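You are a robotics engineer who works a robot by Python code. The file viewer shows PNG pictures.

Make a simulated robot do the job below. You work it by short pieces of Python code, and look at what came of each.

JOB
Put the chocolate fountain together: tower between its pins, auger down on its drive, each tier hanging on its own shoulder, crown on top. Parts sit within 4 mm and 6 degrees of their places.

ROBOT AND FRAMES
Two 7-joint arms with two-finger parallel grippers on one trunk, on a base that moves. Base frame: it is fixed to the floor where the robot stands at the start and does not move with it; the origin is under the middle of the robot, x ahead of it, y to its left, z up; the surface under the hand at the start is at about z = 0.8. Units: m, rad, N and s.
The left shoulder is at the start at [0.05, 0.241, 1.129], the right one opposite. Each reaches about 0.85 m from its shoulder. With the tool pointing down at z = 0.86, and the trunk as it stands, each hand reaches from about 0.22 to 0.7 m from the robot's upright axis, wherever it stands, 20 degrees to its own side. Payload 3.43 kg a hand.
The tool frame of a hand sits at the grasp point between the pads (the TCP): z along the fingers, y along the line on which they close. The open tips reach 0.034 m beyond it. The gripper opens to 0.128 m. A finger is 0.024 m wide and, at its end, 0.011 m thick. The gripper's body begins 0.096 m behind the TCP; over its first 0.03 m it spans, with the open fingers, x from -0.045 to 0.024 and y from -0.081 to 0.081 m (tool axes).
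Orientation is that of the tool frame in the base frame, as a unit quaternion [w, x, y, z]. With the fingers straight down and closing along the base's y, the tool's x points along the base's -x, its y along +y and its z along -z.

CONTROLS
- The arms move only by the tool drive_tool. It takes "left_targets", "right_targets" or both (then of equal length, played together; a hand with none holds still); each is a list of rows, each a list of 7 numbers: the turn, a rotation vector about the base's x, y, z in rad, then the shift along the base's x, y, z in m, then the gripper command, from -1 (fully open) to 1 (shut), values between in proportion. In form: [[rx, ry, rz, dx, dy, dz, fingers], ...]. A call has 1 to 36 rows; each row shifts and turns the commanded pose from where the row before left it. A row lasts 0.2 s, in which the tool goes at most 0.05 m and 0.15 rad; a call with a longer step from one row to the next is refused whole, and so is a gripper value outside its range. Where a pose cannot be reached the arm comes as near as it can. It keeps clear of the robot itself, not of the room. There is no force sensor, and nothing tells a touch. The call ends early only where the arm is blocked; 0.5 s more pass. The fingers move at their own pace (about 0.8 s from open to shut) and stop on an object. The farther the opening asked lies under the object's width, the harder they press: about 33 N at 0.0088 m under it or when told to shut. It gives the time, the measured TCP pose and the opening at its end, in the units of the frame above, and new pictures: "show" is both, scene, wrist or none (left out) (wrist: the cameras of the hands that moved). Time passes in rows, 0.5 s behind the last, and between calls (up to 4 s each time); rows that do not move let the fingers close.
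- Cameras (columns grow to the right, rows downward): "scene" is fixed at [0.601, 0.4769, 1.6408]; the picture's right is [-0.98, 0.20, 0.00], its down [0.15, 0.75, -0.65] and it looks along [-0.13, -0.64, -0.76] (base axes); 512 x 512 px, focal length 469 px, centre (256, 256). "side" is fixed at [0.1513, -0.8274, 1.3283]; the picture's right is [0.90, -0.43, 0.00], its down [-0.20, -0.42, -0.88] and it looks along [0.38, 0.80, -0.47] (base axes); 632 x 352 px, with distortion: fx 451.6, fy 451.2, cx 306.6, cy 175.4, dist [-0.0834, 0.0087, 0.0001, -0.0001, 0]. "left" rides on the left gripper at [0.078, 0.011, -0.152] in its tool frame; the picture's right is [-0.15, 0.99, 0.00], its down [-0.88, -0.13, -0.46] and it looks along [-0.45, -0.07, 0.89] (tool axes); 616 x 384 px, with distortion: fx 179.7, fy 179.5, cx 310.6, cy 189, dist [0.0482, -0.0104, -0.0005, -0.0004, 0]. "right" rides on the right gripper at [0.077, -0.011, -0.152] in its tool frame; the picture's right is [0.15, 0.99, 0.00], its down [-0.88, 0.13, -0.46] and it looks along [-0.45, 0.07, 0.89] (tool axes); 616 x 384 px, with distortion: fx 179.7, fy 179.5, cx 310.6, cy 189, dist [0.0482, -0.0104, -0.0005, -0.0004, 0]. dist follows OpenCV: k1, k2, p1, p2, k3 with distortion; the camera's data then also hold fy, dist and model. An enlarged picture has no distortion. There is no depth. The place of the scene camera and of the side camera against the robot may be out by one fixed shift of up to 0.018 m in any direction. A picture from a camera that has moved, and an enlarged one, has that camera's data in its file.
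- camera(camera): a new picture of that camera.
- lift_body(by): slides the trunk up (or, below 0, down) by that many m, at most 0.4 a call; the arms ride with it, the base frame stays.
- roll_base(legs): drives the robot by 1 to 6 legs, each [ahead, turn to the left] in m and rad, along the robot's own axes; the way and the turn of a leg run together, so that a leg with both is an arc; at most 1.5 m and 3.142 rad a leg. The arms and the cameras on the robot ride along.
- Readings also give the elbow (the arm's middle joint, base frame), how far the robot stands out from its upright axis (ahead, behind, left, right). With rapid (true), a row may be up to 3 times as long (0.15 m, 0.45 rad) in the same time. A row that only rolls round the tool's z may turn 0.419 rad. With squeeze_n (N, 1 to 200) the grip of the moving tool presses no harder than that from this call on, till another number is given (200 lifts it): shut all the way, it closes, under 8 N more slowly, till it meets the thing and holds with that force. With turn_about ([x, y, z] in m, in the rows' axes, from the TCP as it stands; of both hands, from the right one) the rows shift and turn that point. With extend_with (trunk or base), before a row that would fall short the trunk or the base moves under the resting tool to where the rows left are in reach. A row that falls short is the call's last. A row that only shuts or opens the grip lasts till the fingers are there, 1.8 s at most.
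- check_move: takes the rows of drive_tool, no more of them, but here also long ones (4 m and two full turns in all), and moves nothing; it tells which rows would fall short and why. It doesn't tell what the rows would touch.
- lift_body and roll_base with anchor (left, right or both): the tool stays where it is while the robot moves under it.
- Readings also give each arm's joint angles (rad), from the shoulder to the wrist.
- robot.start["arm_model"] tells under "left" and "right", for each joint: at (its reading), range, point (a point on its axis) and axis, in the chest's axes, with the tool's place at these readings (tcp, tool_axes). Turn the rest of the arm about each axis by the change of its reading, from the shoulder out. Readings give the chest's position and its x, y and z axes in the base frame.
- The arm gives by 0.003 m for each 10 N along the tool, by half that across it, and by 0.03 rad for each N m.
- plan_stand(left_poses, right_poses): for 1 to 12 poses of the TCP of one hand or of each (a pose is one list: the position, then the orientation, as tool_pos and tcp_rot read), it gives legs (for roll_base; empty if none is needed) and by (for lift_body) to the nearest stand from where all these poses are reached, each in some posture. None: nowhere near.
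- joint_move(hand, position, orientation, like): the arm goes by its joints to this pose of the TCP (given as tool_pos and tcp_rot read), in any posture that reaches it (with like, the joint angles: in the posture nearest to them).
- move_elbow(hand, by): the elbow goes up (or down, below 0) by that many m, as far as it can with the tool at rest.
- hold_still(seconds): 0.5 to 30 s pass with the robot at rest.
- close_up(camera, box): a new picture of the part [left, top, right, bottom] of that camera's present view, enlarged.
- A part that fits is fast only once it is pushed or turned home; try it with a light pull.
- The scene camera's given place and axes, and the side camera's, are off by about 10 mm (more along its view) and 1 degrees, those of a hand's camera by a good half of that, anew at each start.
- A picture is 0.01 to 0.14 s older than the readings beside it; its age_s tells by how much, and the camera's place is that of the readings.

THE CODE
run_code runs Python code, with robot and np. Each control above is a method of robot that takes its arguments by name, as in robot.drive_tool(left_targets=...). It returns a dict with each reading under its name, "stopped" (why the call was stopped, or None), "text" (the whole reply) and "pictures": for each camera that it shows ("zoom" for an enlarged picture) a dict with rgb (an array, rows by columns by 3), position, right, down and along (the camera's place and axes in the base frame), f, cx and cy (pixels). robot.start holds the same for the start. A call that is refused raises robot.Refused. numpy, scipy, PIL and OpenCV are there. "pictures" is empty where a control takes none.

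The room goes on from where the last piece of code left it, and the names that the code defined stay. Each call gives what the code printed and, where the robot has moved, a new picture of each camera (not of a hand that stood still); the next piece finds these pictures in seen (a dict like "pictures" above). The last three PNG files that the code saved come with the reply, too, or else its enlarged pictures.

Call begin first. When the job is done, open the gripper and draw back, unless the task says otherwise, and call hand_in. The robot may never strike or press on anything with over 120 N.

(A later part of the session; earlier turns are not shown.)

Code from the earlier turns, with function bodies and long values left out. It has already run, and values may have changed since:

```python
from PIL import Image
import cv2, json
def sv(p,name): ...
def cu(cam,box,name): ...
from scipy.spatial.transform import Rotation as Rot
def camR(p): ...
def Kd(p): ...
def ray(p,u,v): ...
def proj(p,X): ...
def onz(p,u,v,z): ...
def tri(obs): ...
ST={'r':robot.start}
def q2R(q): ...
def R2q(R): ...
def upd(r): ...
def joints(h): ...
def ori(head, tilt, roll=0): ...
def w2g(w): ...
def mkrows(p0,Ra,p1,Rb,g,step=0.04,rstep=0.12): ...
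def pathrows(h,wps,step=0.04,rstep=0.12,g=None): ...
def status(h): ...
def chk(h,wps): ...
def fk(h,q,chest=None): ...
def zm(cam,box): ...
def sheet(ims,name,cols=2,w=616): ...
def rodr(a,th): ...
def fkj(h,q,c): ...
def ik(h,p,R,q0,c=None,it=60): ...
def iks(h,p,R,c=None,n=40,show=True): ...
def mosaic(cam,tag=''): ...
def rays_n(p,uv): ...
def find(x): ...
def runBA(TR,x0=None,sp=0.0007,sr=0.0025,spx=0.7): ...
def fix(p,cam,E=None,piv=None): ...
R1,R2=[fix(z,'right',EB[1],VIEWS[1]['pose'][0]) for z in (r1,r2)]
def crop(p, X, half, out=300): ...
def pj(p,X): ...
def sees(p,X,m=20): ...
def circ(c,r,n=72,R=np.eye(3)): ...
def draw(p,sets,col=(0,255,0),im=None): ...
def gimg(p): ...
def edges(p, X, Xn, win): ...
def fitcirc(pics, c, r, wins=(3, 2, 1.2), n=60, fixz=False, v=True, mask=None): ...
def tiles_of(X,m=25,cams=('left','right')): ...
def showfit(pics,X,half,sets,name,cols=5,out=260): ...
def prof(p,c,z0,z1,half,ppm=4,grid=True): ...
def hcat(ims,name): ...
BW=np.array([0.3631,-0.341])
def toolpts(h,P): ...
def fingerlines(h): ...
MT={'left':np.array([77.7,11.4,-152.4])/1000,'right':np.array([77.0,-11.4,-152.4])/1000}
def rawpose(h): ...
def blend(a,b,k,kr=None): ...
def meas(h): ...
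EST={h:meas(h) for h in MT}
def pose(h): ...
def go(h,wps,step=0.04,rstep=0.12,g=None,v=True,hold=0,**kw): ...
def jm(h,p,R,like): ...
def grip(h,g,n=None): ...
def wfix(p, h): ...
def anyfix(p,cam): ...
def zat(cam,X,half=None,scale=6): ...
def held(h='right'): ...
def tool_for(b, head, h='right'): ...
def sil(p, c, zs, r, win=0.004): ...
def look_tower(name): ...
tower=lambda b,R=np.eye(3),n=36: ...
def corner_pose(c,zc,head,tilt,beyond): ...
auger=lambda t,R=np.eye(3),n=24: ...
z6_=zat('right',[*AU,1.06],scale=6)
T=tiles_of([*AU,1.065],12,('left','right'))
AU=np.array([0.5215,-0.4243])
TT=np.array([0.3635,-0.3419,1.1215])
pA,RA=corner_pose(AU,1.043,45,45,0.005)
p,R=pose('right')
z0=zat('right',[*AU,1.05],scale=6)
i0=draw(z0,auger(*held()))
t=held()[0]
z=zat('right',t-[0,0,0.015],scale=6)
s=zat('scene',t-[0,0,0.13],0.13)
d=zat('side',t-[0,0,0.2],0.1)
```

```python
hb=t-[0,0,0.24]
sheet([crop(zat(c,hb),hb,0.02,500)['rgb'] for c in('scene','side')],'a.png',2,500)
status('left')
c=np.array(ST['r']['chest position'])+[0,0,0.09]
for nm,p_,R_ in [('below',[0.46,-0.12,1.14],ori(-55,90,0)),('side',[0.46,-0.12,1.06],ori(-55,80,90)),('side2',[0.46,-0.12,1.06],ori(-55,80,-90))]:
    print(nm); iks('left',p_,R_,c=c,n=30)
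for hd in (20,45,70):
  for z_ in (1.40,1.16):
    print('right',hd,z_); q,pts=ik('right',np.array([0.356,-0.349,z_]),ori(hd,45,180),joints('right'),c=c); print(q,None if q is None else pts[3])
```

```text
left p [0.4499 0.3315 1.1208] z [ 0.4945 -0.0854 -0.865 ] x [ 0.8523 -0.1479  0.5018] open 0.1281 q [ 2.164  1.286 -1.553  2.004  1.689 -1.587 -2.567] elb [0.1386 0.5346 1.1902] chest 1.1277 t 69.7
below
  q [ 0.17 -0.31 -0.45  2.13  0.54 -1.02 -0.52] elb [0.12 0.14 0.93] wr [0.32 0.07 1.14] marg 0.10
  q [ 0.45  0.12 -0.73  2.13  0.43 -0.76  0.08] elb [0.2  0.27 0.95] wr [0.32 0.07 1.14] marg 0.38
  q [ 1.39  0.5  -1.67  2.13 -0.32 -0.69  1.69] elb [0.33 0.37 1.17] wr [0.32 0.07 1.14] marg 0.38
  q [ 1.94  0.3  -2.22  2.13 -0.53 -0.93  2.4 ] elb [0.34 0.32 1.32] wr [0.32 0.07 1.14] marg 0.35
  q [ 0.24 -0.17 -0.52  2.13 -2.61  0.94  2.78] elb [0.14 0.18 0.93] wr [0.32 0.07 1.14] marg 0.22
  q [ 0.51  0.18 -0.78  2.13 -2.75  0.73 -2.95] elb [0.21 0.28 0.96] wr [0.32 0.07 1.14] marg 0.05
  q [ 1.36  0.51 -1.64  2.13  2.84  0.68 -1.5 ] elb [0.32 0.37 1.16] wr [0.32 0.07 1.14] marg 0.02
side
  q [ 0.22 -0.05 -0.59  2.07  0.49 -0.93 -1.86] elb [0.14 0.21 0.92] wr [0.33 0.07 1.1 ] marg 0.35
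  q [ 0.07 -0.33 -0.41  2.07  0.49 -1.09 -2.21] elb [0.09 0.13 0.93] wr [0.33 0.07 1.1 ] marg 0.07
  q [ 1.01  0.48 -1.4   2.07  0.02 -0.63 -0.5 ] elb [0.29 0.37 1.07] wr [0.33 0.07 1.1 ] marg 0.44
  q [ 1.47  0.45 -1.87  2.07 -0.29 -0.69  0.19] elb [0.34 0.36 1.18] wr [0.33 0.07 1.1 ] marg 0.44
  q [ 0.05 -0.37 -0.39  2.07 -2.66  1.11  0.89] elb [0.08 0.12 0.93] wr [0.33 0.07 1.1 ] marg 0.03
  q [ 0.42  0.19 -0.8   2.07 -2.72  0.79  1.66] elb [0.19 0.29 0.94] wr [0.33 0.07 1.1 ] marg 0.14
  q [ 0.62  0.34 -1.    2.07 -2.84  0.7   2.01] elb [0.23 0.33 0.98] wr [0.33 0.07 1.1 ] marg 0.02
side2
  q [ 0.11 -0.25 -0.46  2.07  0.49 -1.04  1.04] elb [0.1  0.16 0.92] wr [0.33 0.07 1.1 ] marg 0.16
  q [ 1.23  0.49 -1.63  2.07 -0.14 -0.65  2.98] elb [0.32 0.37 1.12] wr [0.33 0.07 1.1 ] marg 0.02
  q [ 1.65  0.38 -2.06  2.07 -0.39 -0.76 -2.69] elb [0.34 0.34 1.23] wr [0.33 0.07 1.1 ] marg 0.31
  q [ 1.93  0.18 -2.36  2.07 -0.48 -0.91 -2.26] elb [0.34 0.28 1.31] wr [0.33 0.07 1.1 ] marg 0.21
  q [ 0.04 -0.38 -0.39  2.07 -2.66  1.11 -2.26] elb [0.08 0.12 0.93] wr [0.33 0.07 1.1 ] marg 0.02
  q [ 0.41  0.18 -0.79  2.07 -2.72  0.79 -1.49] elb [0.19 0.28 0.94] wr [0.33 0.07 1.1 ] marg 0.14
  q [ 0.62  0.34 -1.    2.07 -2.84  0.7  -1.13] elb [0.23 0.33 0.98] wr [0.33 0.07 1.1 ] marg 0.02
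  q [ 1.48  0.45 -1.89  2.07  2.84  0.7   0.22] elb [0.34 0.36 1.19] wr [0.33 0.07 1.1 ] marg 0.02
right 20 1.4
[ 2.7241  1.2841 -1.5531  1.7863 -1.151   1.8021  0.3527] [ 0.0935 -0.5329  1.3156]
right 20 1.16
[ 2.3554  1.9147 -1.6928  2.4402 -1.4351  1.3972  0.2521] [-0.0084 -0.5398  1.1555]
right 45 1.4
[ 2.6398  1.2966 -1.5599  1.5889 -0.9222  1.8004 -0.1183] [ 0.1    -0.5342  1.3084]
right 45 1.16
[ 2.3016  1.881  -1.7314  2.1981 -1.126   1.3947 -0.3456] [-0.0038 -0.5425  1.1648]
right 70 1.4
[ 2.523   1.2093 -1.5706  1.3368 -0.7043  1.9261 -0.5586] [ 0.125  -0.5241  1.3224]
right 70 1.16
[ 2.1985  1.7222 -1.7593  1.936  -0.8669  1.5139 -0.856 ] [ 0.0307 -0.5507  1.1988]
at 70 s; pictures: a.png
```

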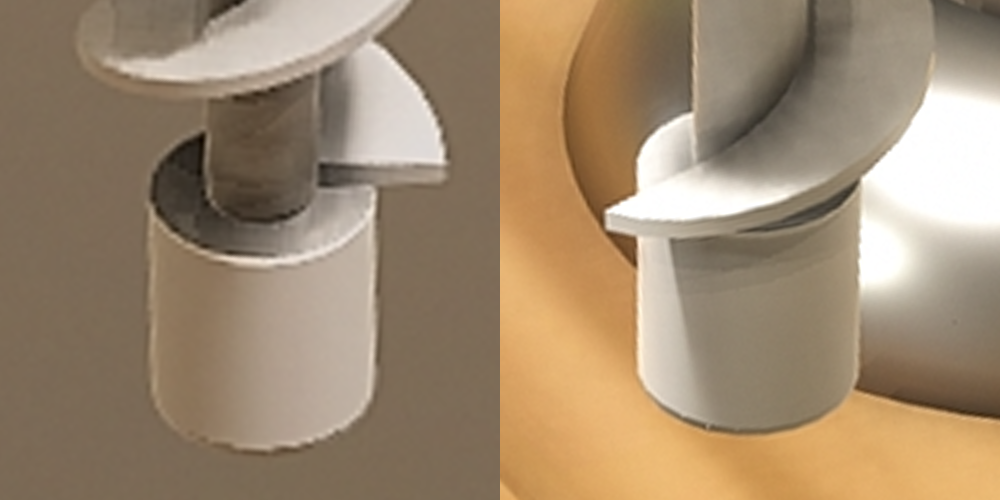

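```python
r=upd(robot.lift_body(by=0.09))
for h in MT: EST[h]=meas(h); status(h)
wr=[tool_for([0.50,-0.33,1.42],40)]
wl=[([0.48,0.2,1.2],ori(-20,55,100)),([0.50,0.0,1.16],ori(-45,85,10)),([0.50,-0.12,1.10],ori(-60,90,0)),([0.50,-0.22,1.07],ori(-65,90,0))]
a=chk('right',wr); b=chk('left',wl)
if 'every row' in a['text'] and 'every row' in b['text']:
    go('right',wr,step=0.025)
    go('left',wl[:3])
```

```text
left p [0.4508 0.3307 1.2089] z [ 0.4933 -0.0848 -0.8657] x [ 0.8529 -0.1481  0.5006] open 0.1281 q [ 2.197  1.288 -1.595  2.005  1.695 -1.574 -2.569] elb [0.1375 0.5338 1.2806] chest 1.2174 t 71.3
right p [ 0.5138 -0.4327  1.2942] z [ 0.4981  0.5004 -0.7081] x [0.4981 0.5033 0.7061] open 0.0144 q [ 2.307  1.222 -1.751  1.208 -0.983  1.543 -0.66 ] elb [ 0.1434 -0.5243  1.3018] chest 1.2174 t 71.3
every row is in reach
every row is in reach
right p [ 0.4926 -0.3355  1.4313] z [ 0.541   0.4551 -0.7073] x [0.5419 0.4545 0.707 ] open 0.0144 q [ 2.489  0.949 -1.639  1.143 -1.025  1.658 -0.269] elb [ 0.1715 -0.4793  1.374 ] chest 1.2174 t 73.2
   meas-target mm [0.6 1.7 2.5] deg [ 0.12  0.12 -0.05]
left p [ 0.4981 -0.1196  1.1009] z [ 0.499  -0.8666 -0.0006] x [ 0.0007  0.0011 -1.    ] open 0.1281 q [ 0.944  0.476 -1.257  1.911  0.063 -0.304  0.962] elb [0.2858 0.3657 1.061 ] chest 1.2226 t 79.5
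   meas-target mm [-3.2  0.7  1.5] deg [ 0.1  -0.07 -0.11]
at 79 s; pictures: scene, right, left, side
```

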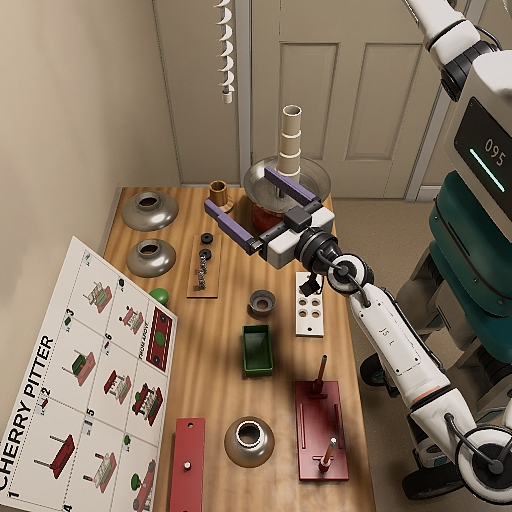

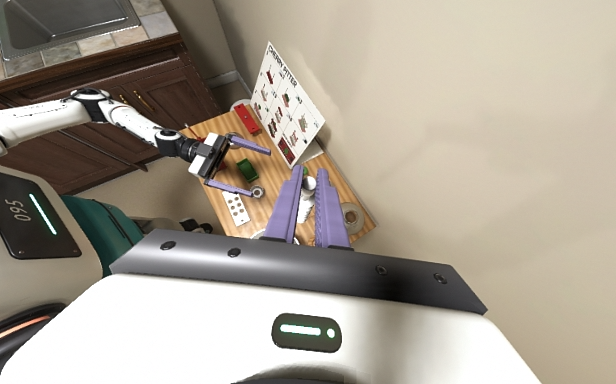

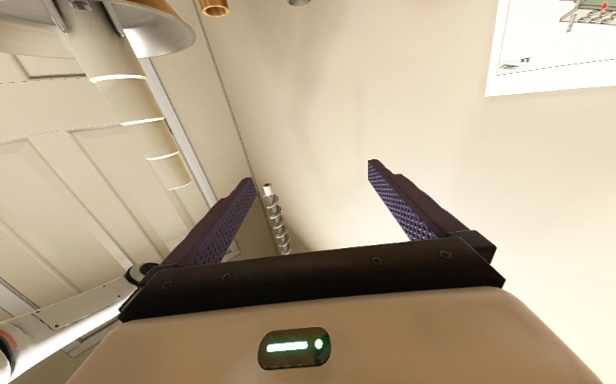

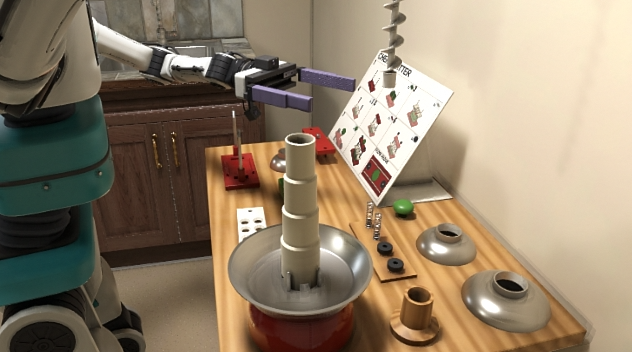

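```python
go('left',[([0.51,-0.21,1.10],ori(-68,90,0))])
EST['right']=blend(EST['right'],meas('right'),0.5)
t,Rh=held(); hb=t-0.253*Rh[:,2]; print(t,hb)
z=zat('left',hb)
def ortho(p,c,half,out=600,R=np.eye(3)):
    u,v=np.meshgrid(np.arange(out),np.arange(out)); s=2*half/out
    X=np.array(c)+np.c_[(u.ravel()-out/2)*s,-(v.ravel()-out/2)*s,np.zeros(u.size)]@R.T
    uv=pj(p,X).astype(np.float32); return cv2.remap(p['rgb'],uv[:,0].reshape(out,out),uv[:,1].reshape(out,out),cv2.INTER_CUBIC)
hcat([z['rgb'],ortho(z,hb,0.02,500)],'a.png')
```

```text
left p [ 0.5111 -0.2093  1.0998] z [ 0.3737 -0.9275  0.0017] x [ 0.0015 -0.0013 -1.    ] open 0.1281 q [ 1.091  0.232 -1.374  1.59   0.157 -0.127  0.942] elb [0.3233 0.2918 1.0834] chest 1.2226 t 80.6
   meas-target mm [ 1.8  1.2 -0.3] deg [-0.12 -0.14 -0.09]
[ 0.5004 -0.3291  1.4214] [ 0.5001 -0.3287  1.1684]
at 81 s; pictures: scene, left, side, a.png
```

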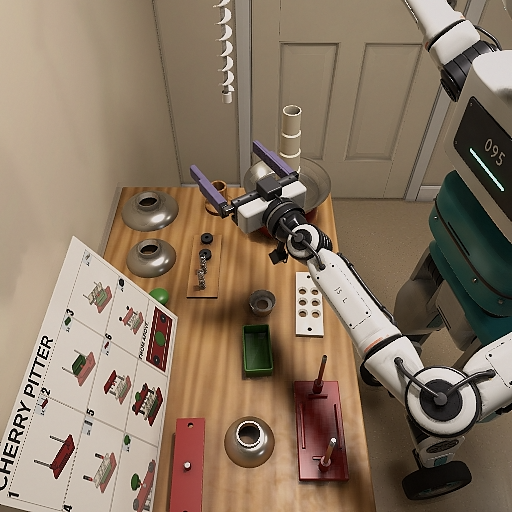

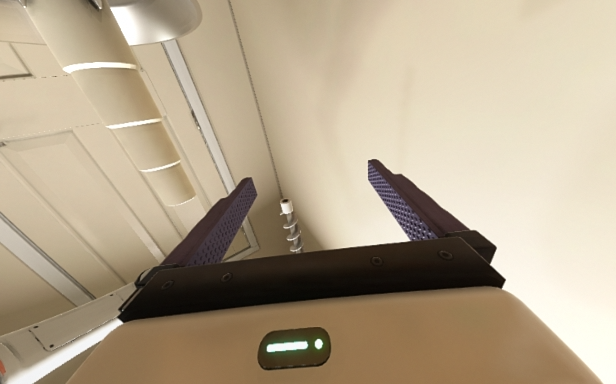

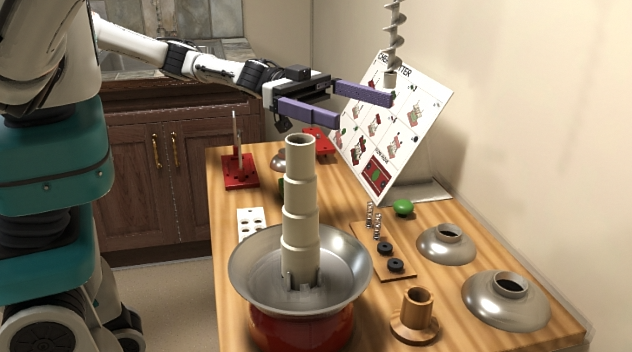

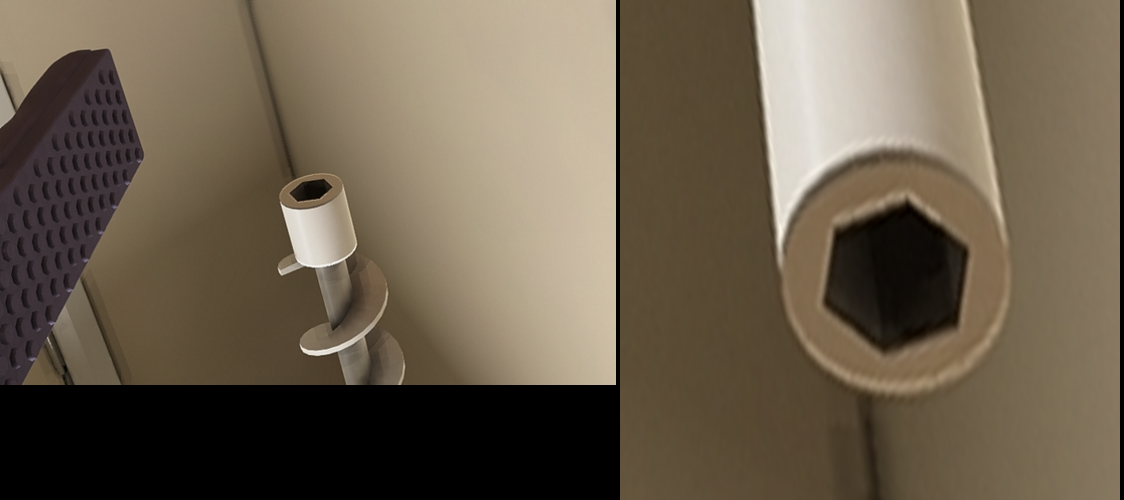

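```python
T=[R1]+[t_ for t_ in tiles_of([*BW,0.9],15) if t_['vid'] in(13,19)]
ims=[]
for q in T:
    im=ortho(q,[*BW,0.902],0.012,400)
    for a in np.radians(48.5+60*np.arange(6)): cv2.circle(im,(int(200+np.cos(a)*5.77/12*200),int(200-np.sin(a)*5.77/12*200)),2,(255,0,0),-1)
    ims.append(im)
hcat(ims,'a.png')
p,R=pose('right'); print('heading now',np.degrees(np.arctan2(R[1,2],R[0,2])))
```

```text
heading now 40.119048030524354
at 81 s; pictures: a.png
```

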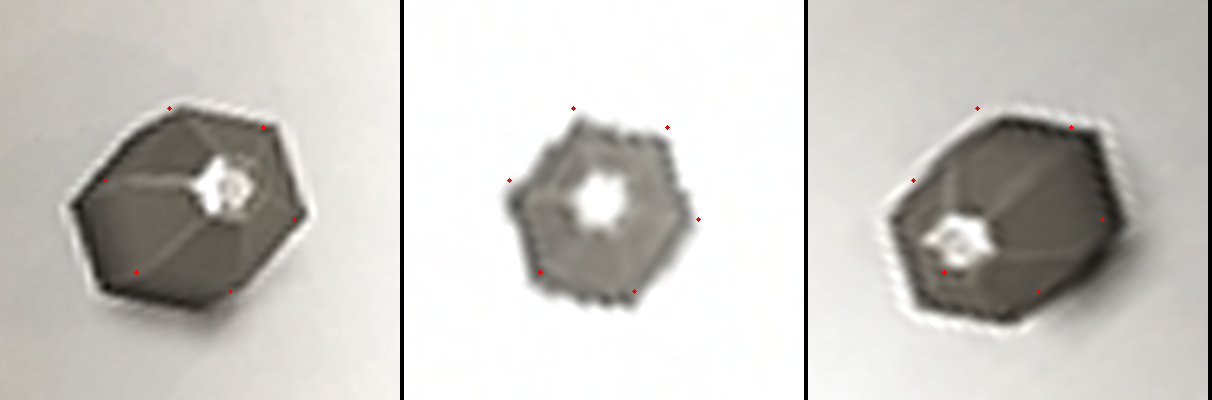

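```python
w=tool_for([TT[0],TT[1],1.42],67.4); w2=tool_for([TT[0],TT[1],1.1215+0.253+0.014],67.4)
a=chk('right',[w,w2,tool_for([TT[0],TT[1],1.15],67.4)])
if 'every row' in a['text']:
    go('right',[w,w2],step=0.02,rstep=0.08)
    t,Rh=held(); hb=t-0.253*Rh[:,2]; print(t,hb)
    P3=[zat(c,hb) for c in('left','scene','side')]+[zat('right',hb)]
    hcat([prof(q,TT,1.09,1.21,0.03,6) for q in P3[:3]],'a.png')
    Image.fromarray(draw(P3[3],[circ(TT,.019,36),circ(hb,.009,18)])).save('b.png')
```

```text
every row is in reach
right p [ 0.3598 -0.3513  1.398 ] z [ 0.2714  0.6541 -0.706 ] x [0.2731 0.6511 0.7082] open 0.0144 q [ 2.491  1.227 -1.529  1.36  -0.738  1.909 -0.522] elb [ 0.1227 -0.5258  1.3205] chest 1.2185 t 82.8
   meas-target mm [ 0.3 -0.1 -0.6] deg [ 0.24  0.2  -0.17]
[ 0.3637 -0.3419  1.3882] [ 0.3631 -0.3413  1.1352]
at 83 s; pictures: scene, right, left, side, a.png, b.png
```

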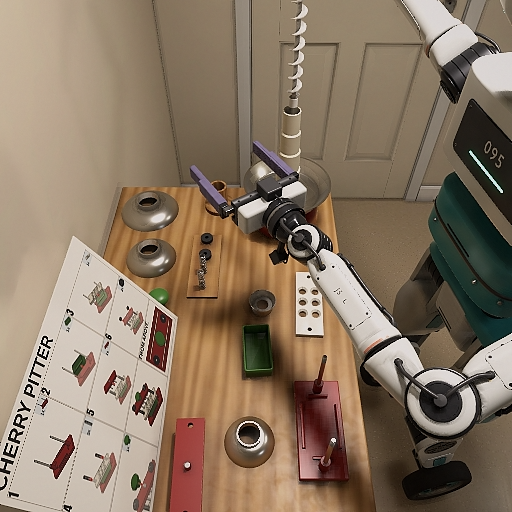

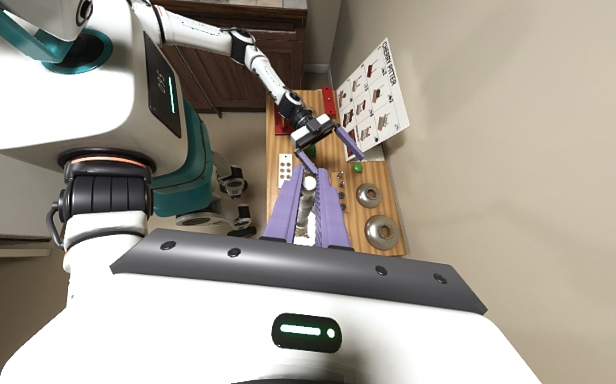

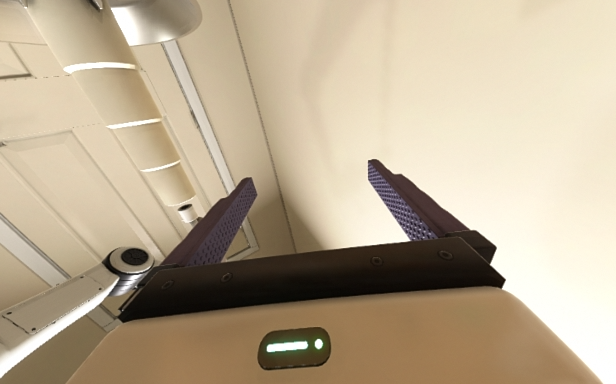

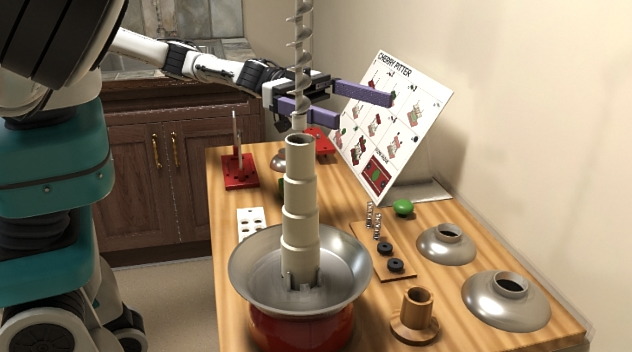

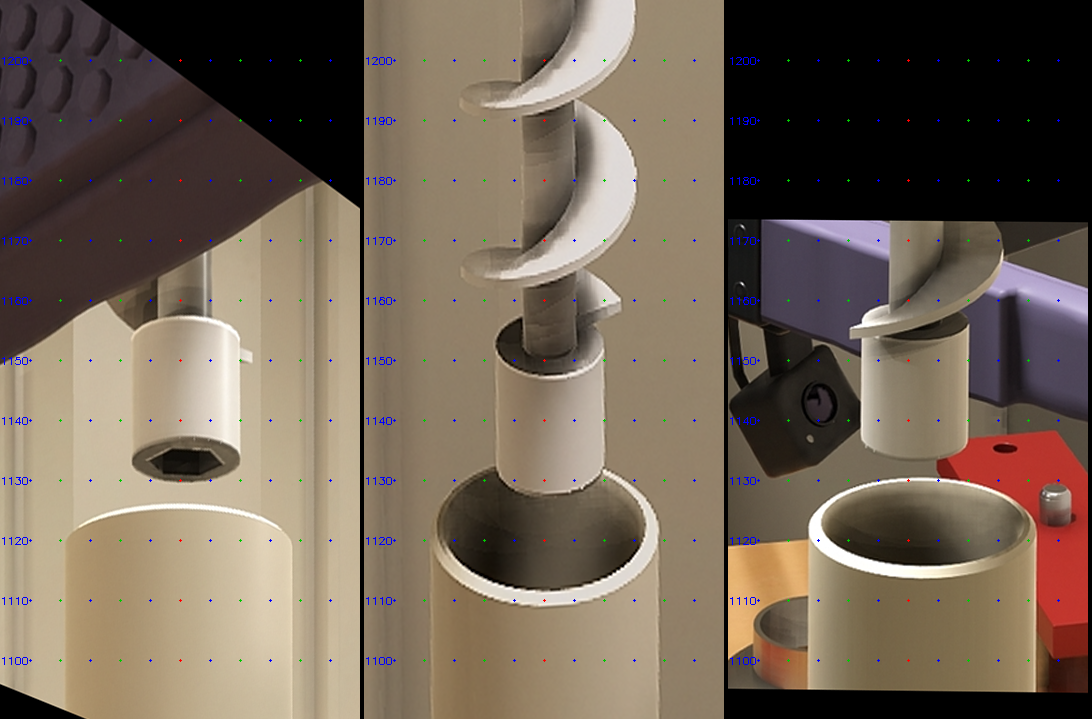

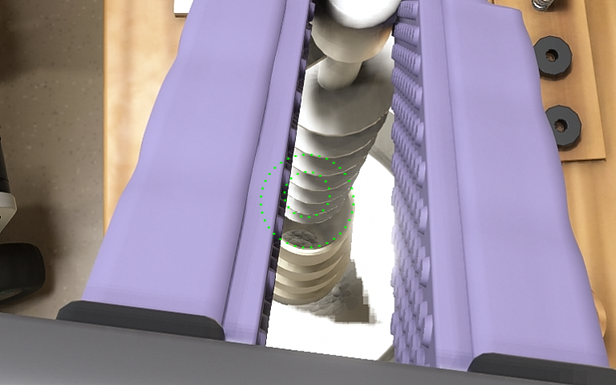

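```python
p,R=pose('right'); t,Rh=held()
hb=np.array([TT[0]-0.0003,TT[1]+0.0028,t[2]-0.253]); up=(t-hb)/np.linalg.norm(t-hb)
HR=R.T@Rot.from_rotvec(np.cross(Rh[:,2],up)).as_matrix()@Rh
go('right',[tool_for([TT[0],TT[1],1.1215+0.253+0.012],67.4)],step=0.02,hold=1)
t,Rh=held(); hb=t-0.253*Rh[:,2]; print(t,hb)
P3=[zat(c,hb) for c in('left','scene','side')]
hcat([prof(q,TT,1.09,1.17,0.03,6) for q in P3[:3]],'a.png')
```

```text
right p [ 0.3598 -0.351   1.3966] z [ 0.2678  0.6473 -0.7137] x [0.2687 0.6612 0.7005] open 0.0144 q [ 2.491  1.22  -1.527  1.356 -0.745  1.92  -0.531] elb [ 0.126  -0.5233  1.3175] chest 1.2184 t 83.5
   meas-target mm [0.5 0.8 0.7] deg [-0.09  0.16  0.14]
[ 0.3636 -0.3417  1.3867] [ 0.3632 -0.3419  1.1337]
at 84 s; pictures: scene, left, side, a.png
```

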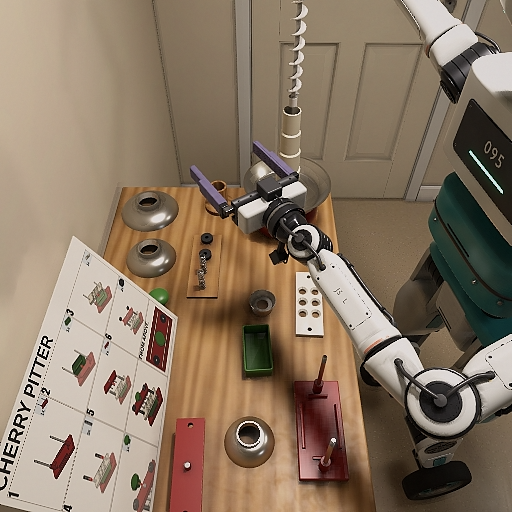

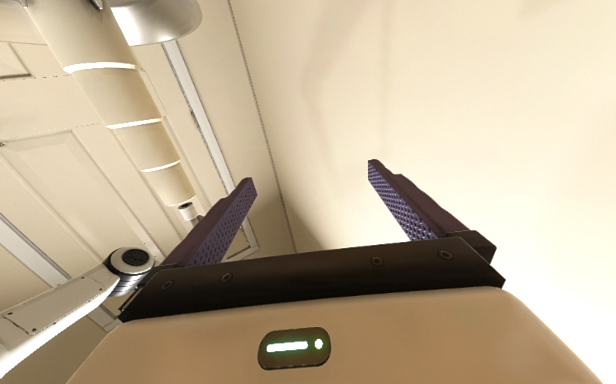

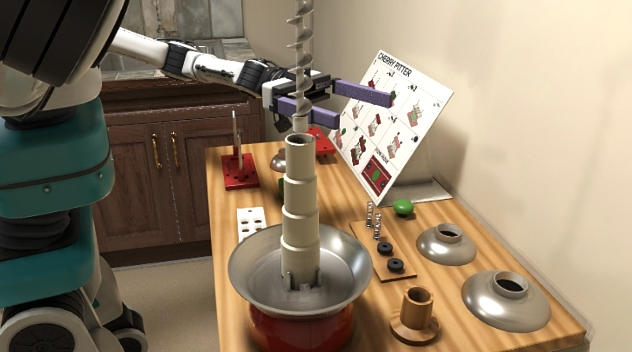

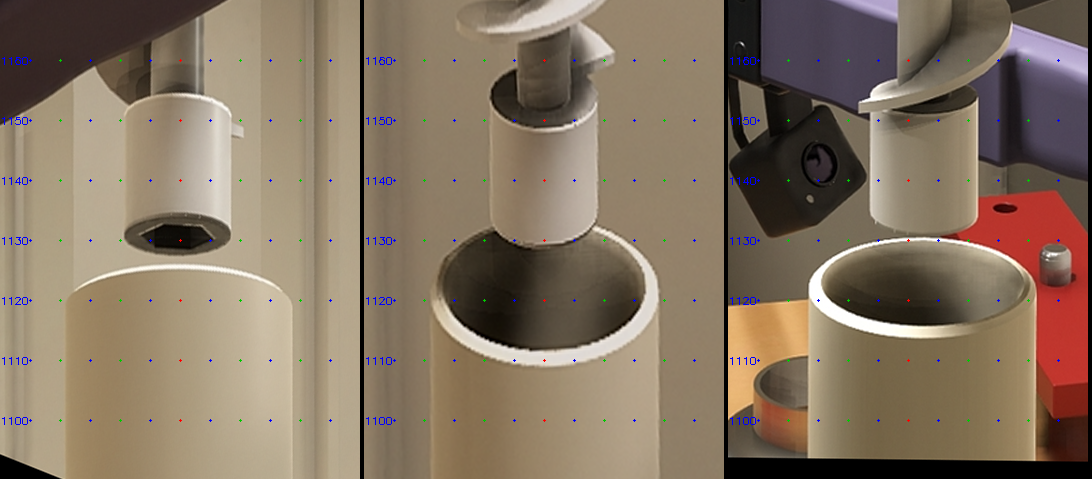

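```python
p,R=pose('right'); p_top=p.copy(); R_top=R.copy()
go('right',[(p+[0,0,-0.07],None)],step=0.01)
def look_auger(name,z0=1.09,z1=1.2):
    P3=[zat(c,[TT[0],TT[1],1.14],0.05 if c=='side' else None,scale=5 if c=='left' else 6) for c in('left','scene','side')]
    t,Rh=held(); z=zat('right',t-[0,0,0.03])
    hcat([prof(q,TT,z0,z1,0.03,5) for q in P3]+[draw(z,auger(t,Rh)+[circ(TT,.019,36)])],name); print('top',t)
look_auger('a.png')
```

```text
right p [ 0.3588 -0.3506  1.3268] z [ 0.2675  0.6467 -0.7143] x [0.2684 0.662  0.6998] open 0.0144 q [ 2.382  1.403 -1.534  1.602 -0.766  1.798 -0.572] elb [ 0.0993 -0.5418  1.2727] chest 1.2185 t 85.6
   meas-target mm [-2.1  0.7  0.3] deg [-0.11 -0.    0.05]
top [ 0.3626 -0.3414  1.3168]
at 86 s; pictures: scene, right, left, side, a.png
```

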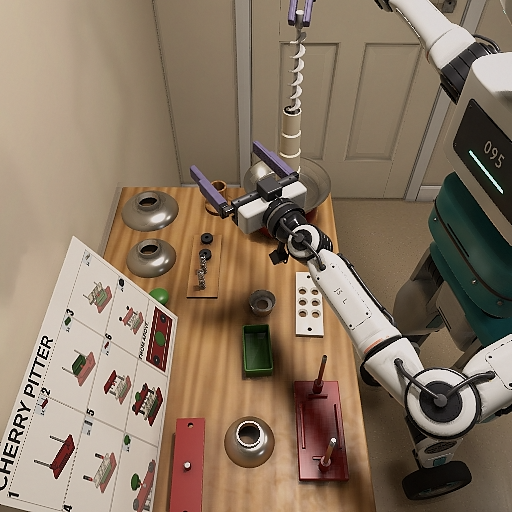

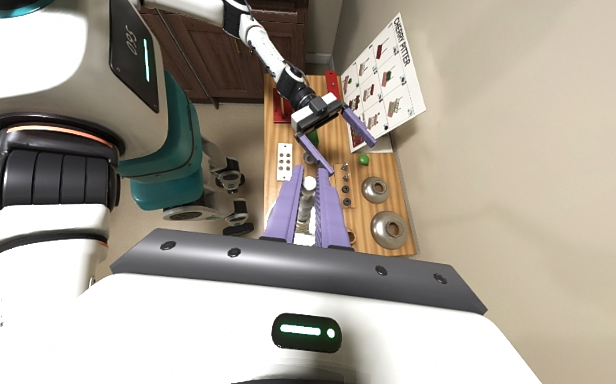

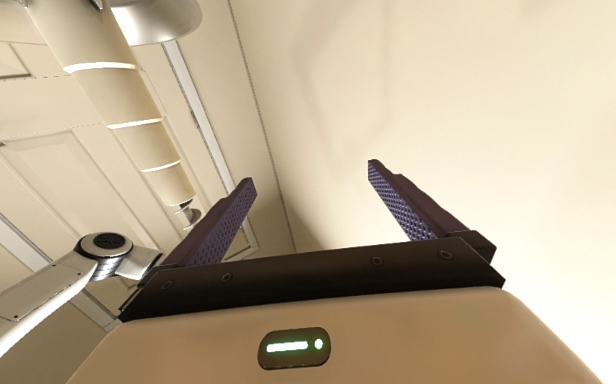

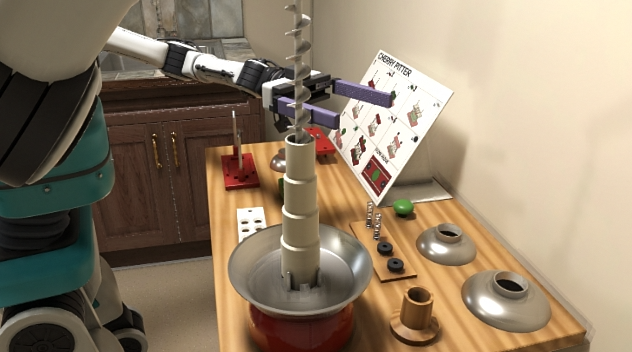

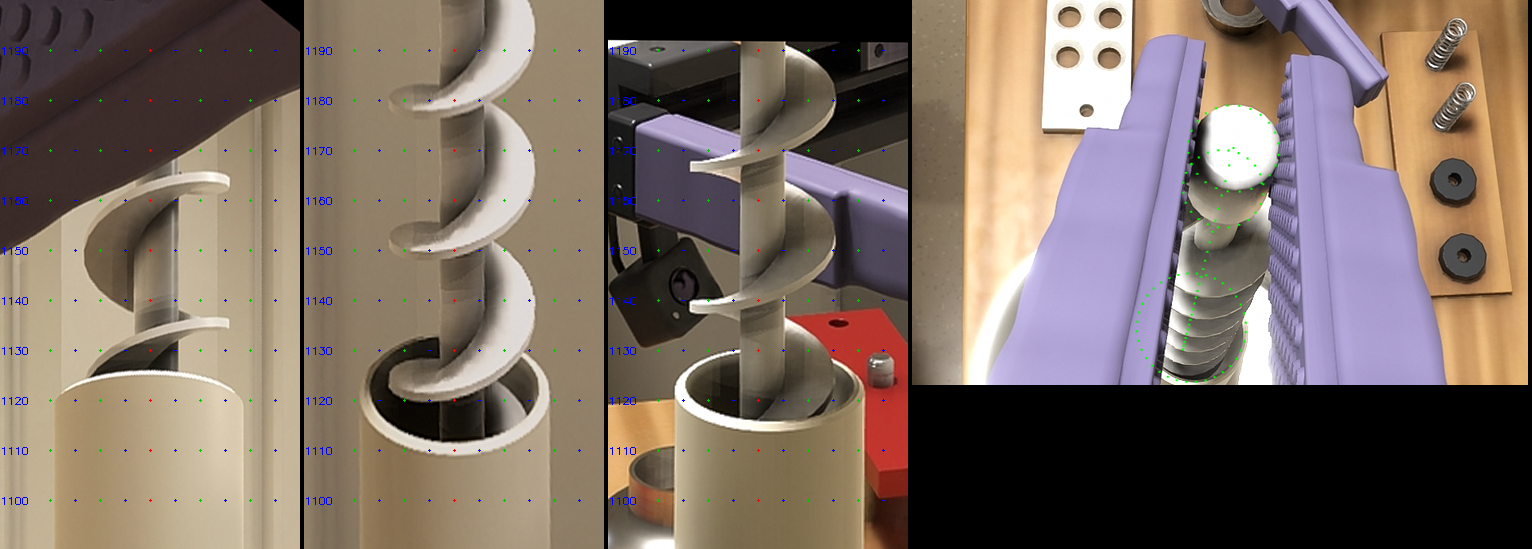

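```python
p,R=pose('right'); c_=np.array([0.0012,-0.0005,0])
go('right',[(p+c_,None),(p+c_+[0,0,-0.075],None)],step=0.01)
look_auger('a.png')
```

```text
right p [ 0.3596 -0.3513  1.2511] z [ 0.2669  0.6463 -0.7149] x [0.2681 0.6627 0.6992] open 0.0144 q [ 2.253  1.569 -1.574  1.792 -0.813  1.665 -0.674] elb [ 0.0666 -0.5497  1.2334] chest 1.2184 t 87.9
   meas-target mm [-0.9 -0.4 -1.4] deg [-0.1   0.03  0.07]
top [ 0.3634 -0.342   1.2411]
at 88 s; pictures: scene, right, side, a.png
```

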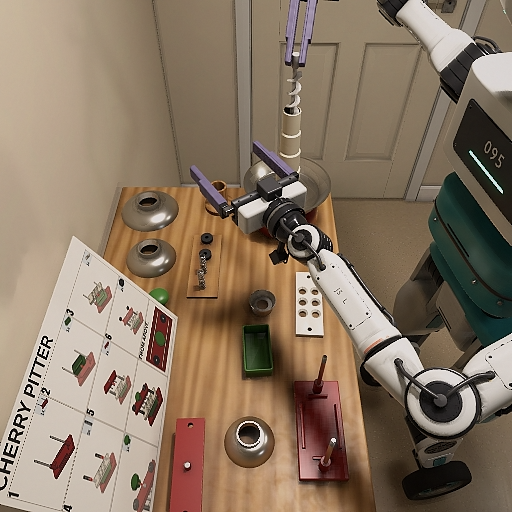

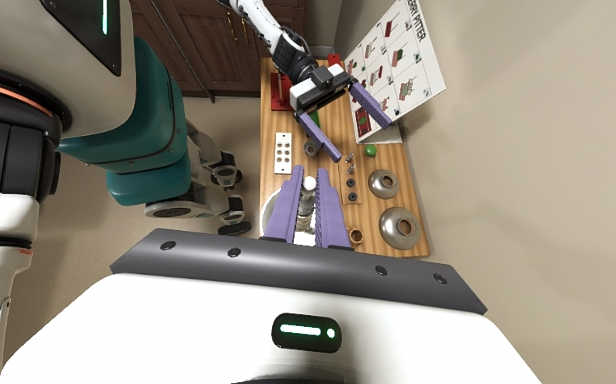

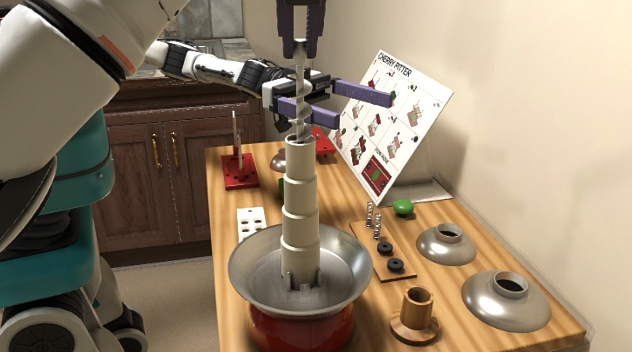

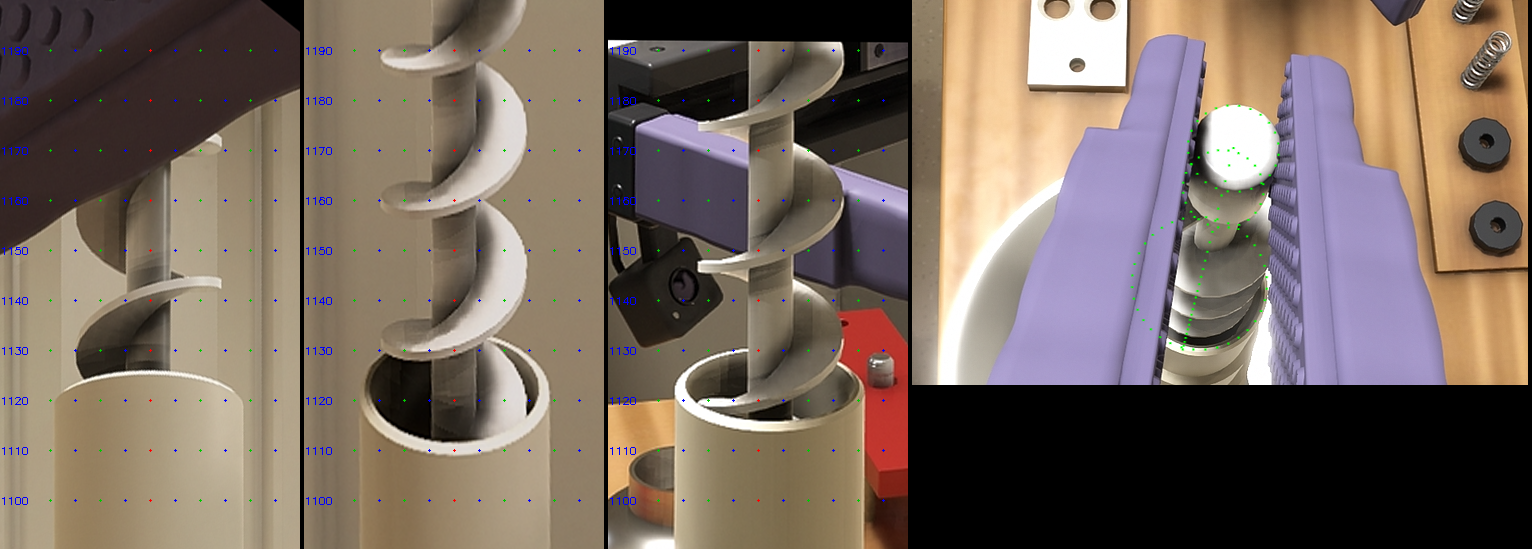

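```python
go('right',[tool_for([TT[0],TT[1],1.169],67.4)],step=0.01)
look_auger('a.png')
go('right',[tool_for([TT[0],TT[1],1.159],67.4)],step=0.003)
look_auger('b.png')
```

```text
right p [ 0.3596 -0.3512  1.1792] z [ 0.2713  0.6461 -0.7135] x [0.2717 0.6597 0.7007] open 0.0144 q [ 2.154  1.693 -1.649  1.916 -0.867  1.532 -0.778] elb [ 0.0352 -0.5524  1.201 ] chest 1.2146 t 89.9
   meas-target mm [ 0.  -0.1  0.5] deg [-0.07  0.12 -0.43]
top [ 0.3635 -0.342   1.1692]
right p [ 0.3594 -0.3509  1.1688] z [ 0.2688  0.6484 -0.7123] x [0.267  0.6604 0.7018] open 0.0144 q [ 2.135  1.707 -1.665  1.927 -0.869  1.513 -0.81 ] elb [ 0.0343 -0.5515  1.1989] chest 1.2146 t 91.2
   meas-target mm [-0.6  0.9 -0.5] deg [ 0.06 -0.05  0.2 ]
top [ 0.3633 -0.3416  1.1589]
at 91 s; pictures: scene, right, left, side, a.png, b.png
```

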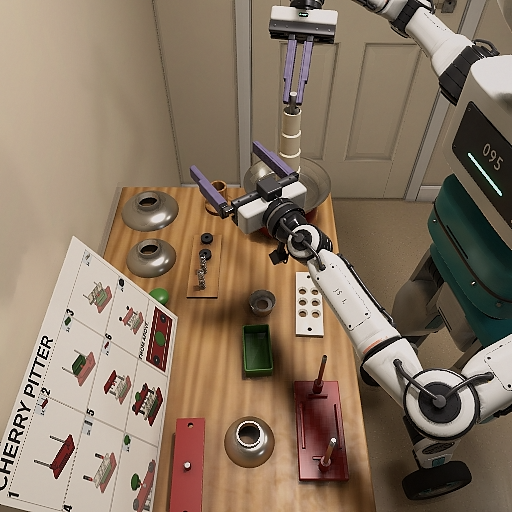

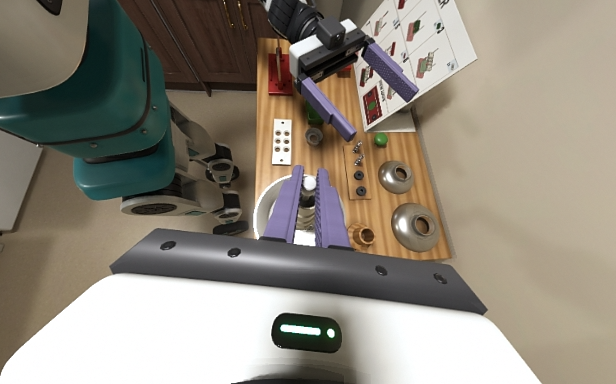

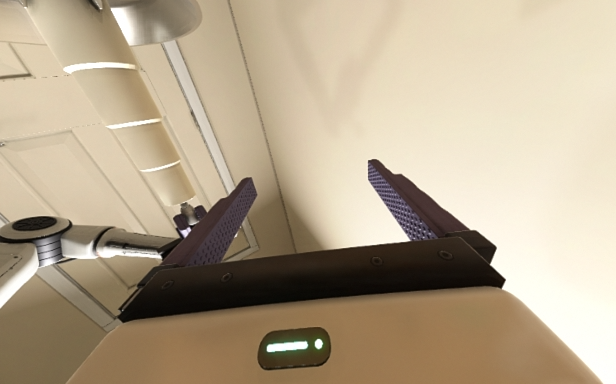

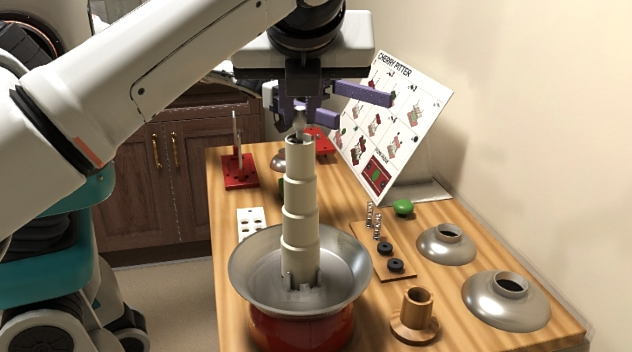

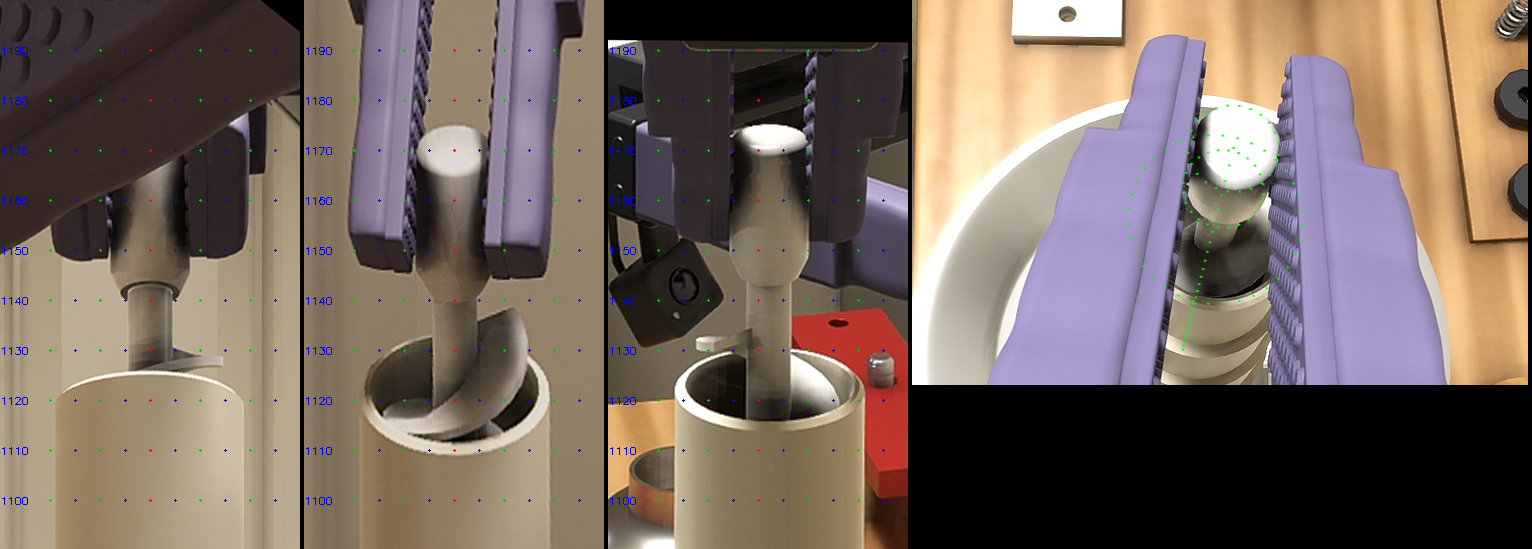

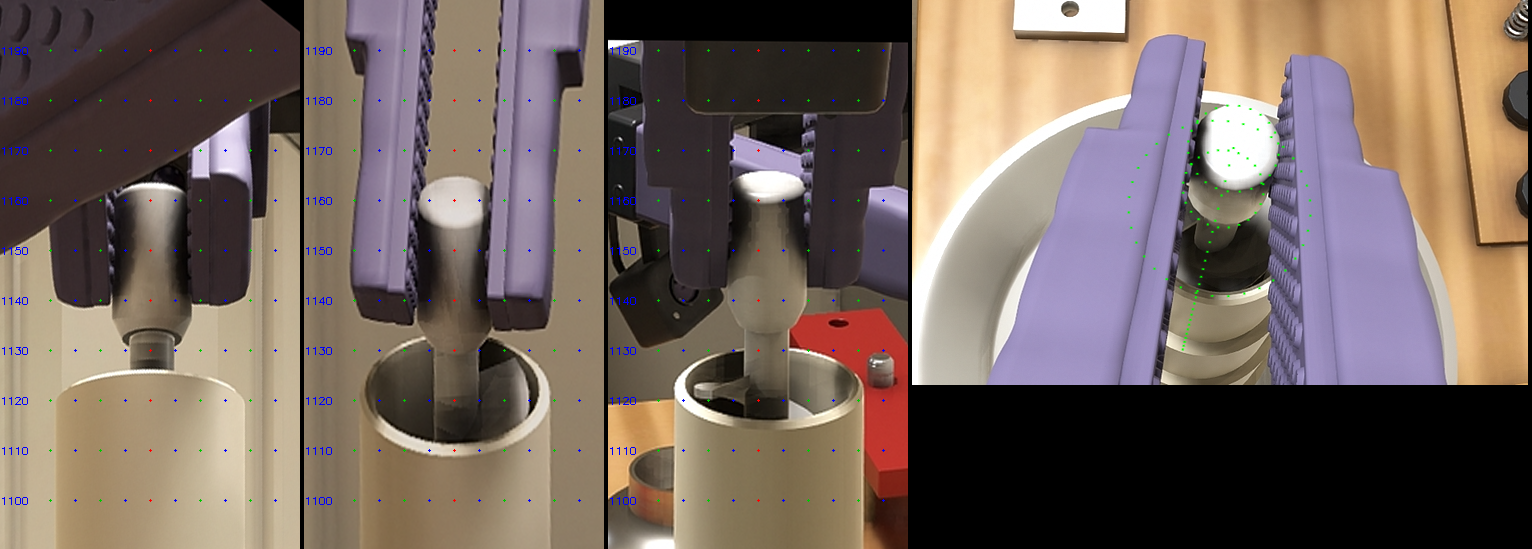

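```python
def knob(zg):
    s=zat('scene',[TT[0],TT[1],1.14]); d=zat('side',[TT[0],TT[1],1.14],0.05)
    k=fitcirc([s,d],[TT[0],TT[1],zg],0.008,wins=(2.5,1.5,1),v=False); return k
p,R=pose('right'); c_=np.array([-0.0002,-0.0015,0])
go('right',[(p+c_,None),(p+c_+[0,0,-0.005],None)],step=0.002)
look_auger('a.png'); print(knob(1.156))
```

```text
right p [ 0.3593 -0.3524  1.1639] z [ 0.2683  0.6515 -0.7096] x [0.2668 0.6576 0.7046] open 0.0144 q [ 2.124  1.716 -1.672  1.923 -0.869  1.506 -0.829] elb [ 0.0283 -0.5512  1.1967] chest 1.2146 t 92.2
   meas-target mm [ 0.  -0.   0.5] deg [0.48 0.02 0.06]
top [ 0.3631 -0.3431  1.154 ]
[ 0.3653 -0.3413  1.1567  0.0087]
at 92 s; pictures: scene, right, side, a.png
```

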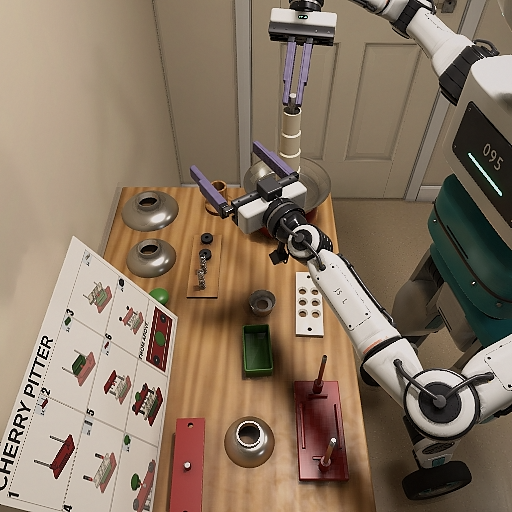

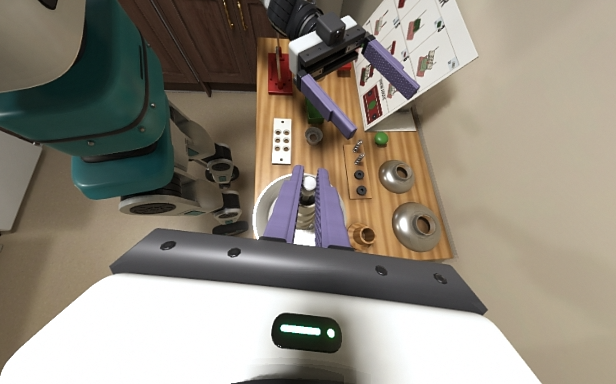

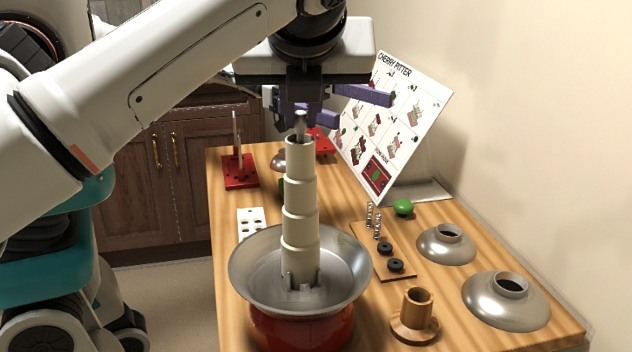

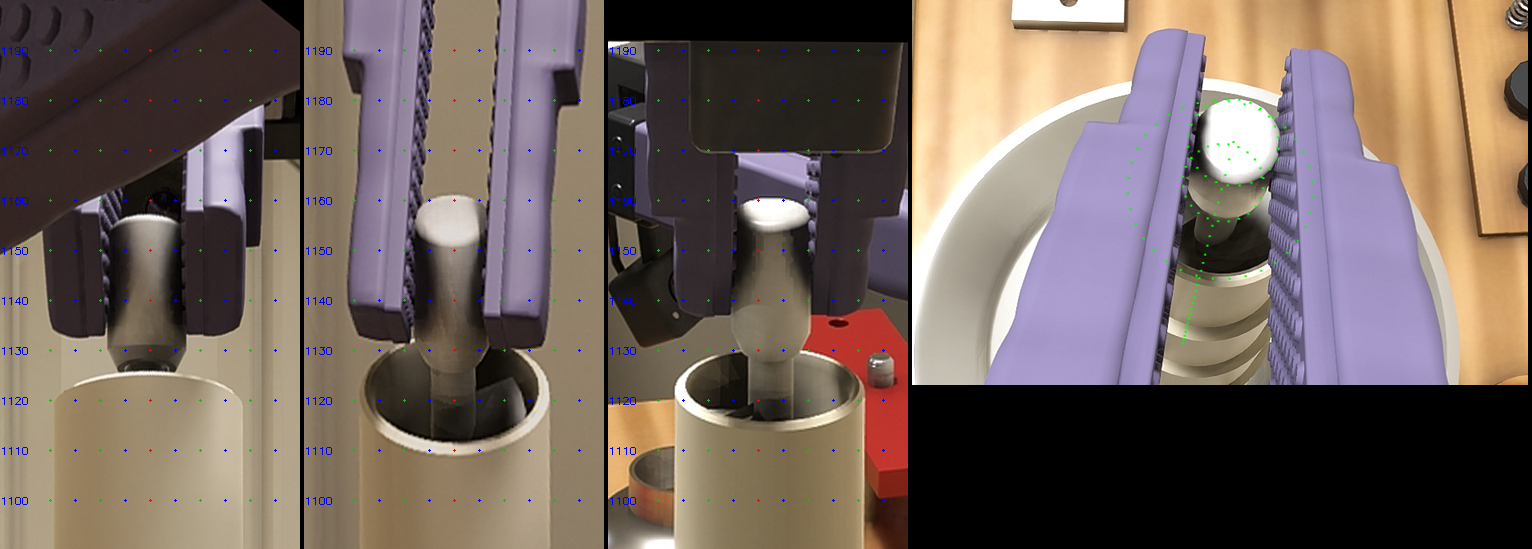

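```python
p,R=pose('right')
go('right',[(p+[-0.0003,0,-0.003],None)],step=0.0015)
look_auger('a.png'); print(knob(1.153))
grip('right',w2g(0.022)); grip('right',w2g(0.04))
look_auger('b.png'); print(knob(1.153))
```

```text
right p [ 0.359  -0.3527  1.1611] z [ 0.2684  0.6527 -0.7085] x [0.2671 0.6562 0.7057] open 0.0144 q [ 2.121  1.721 -1.676  1.927 -0.871  1.501 -0.834] elb [ 0.029  -0.5481  1.2025] chest 1.2146 t 92.9
   meas-target mm [ 0.  -0.9  0.6] deg [ 0.21  0.01 -0.03]
top [ 0.3628 -0.3433  1.1512]
[ 0.3651 -0.3414  1.1546  0.0087]
right opening 0.0223 t 94.1
right opening 0.0395 t 95.1
top [ 0.3628 -0.3433  1.1512]
[ 0.3655 -0.3404  1.1528  0.0089]
at 95 s; pictures: scene, right, side, a.png, b.png
```

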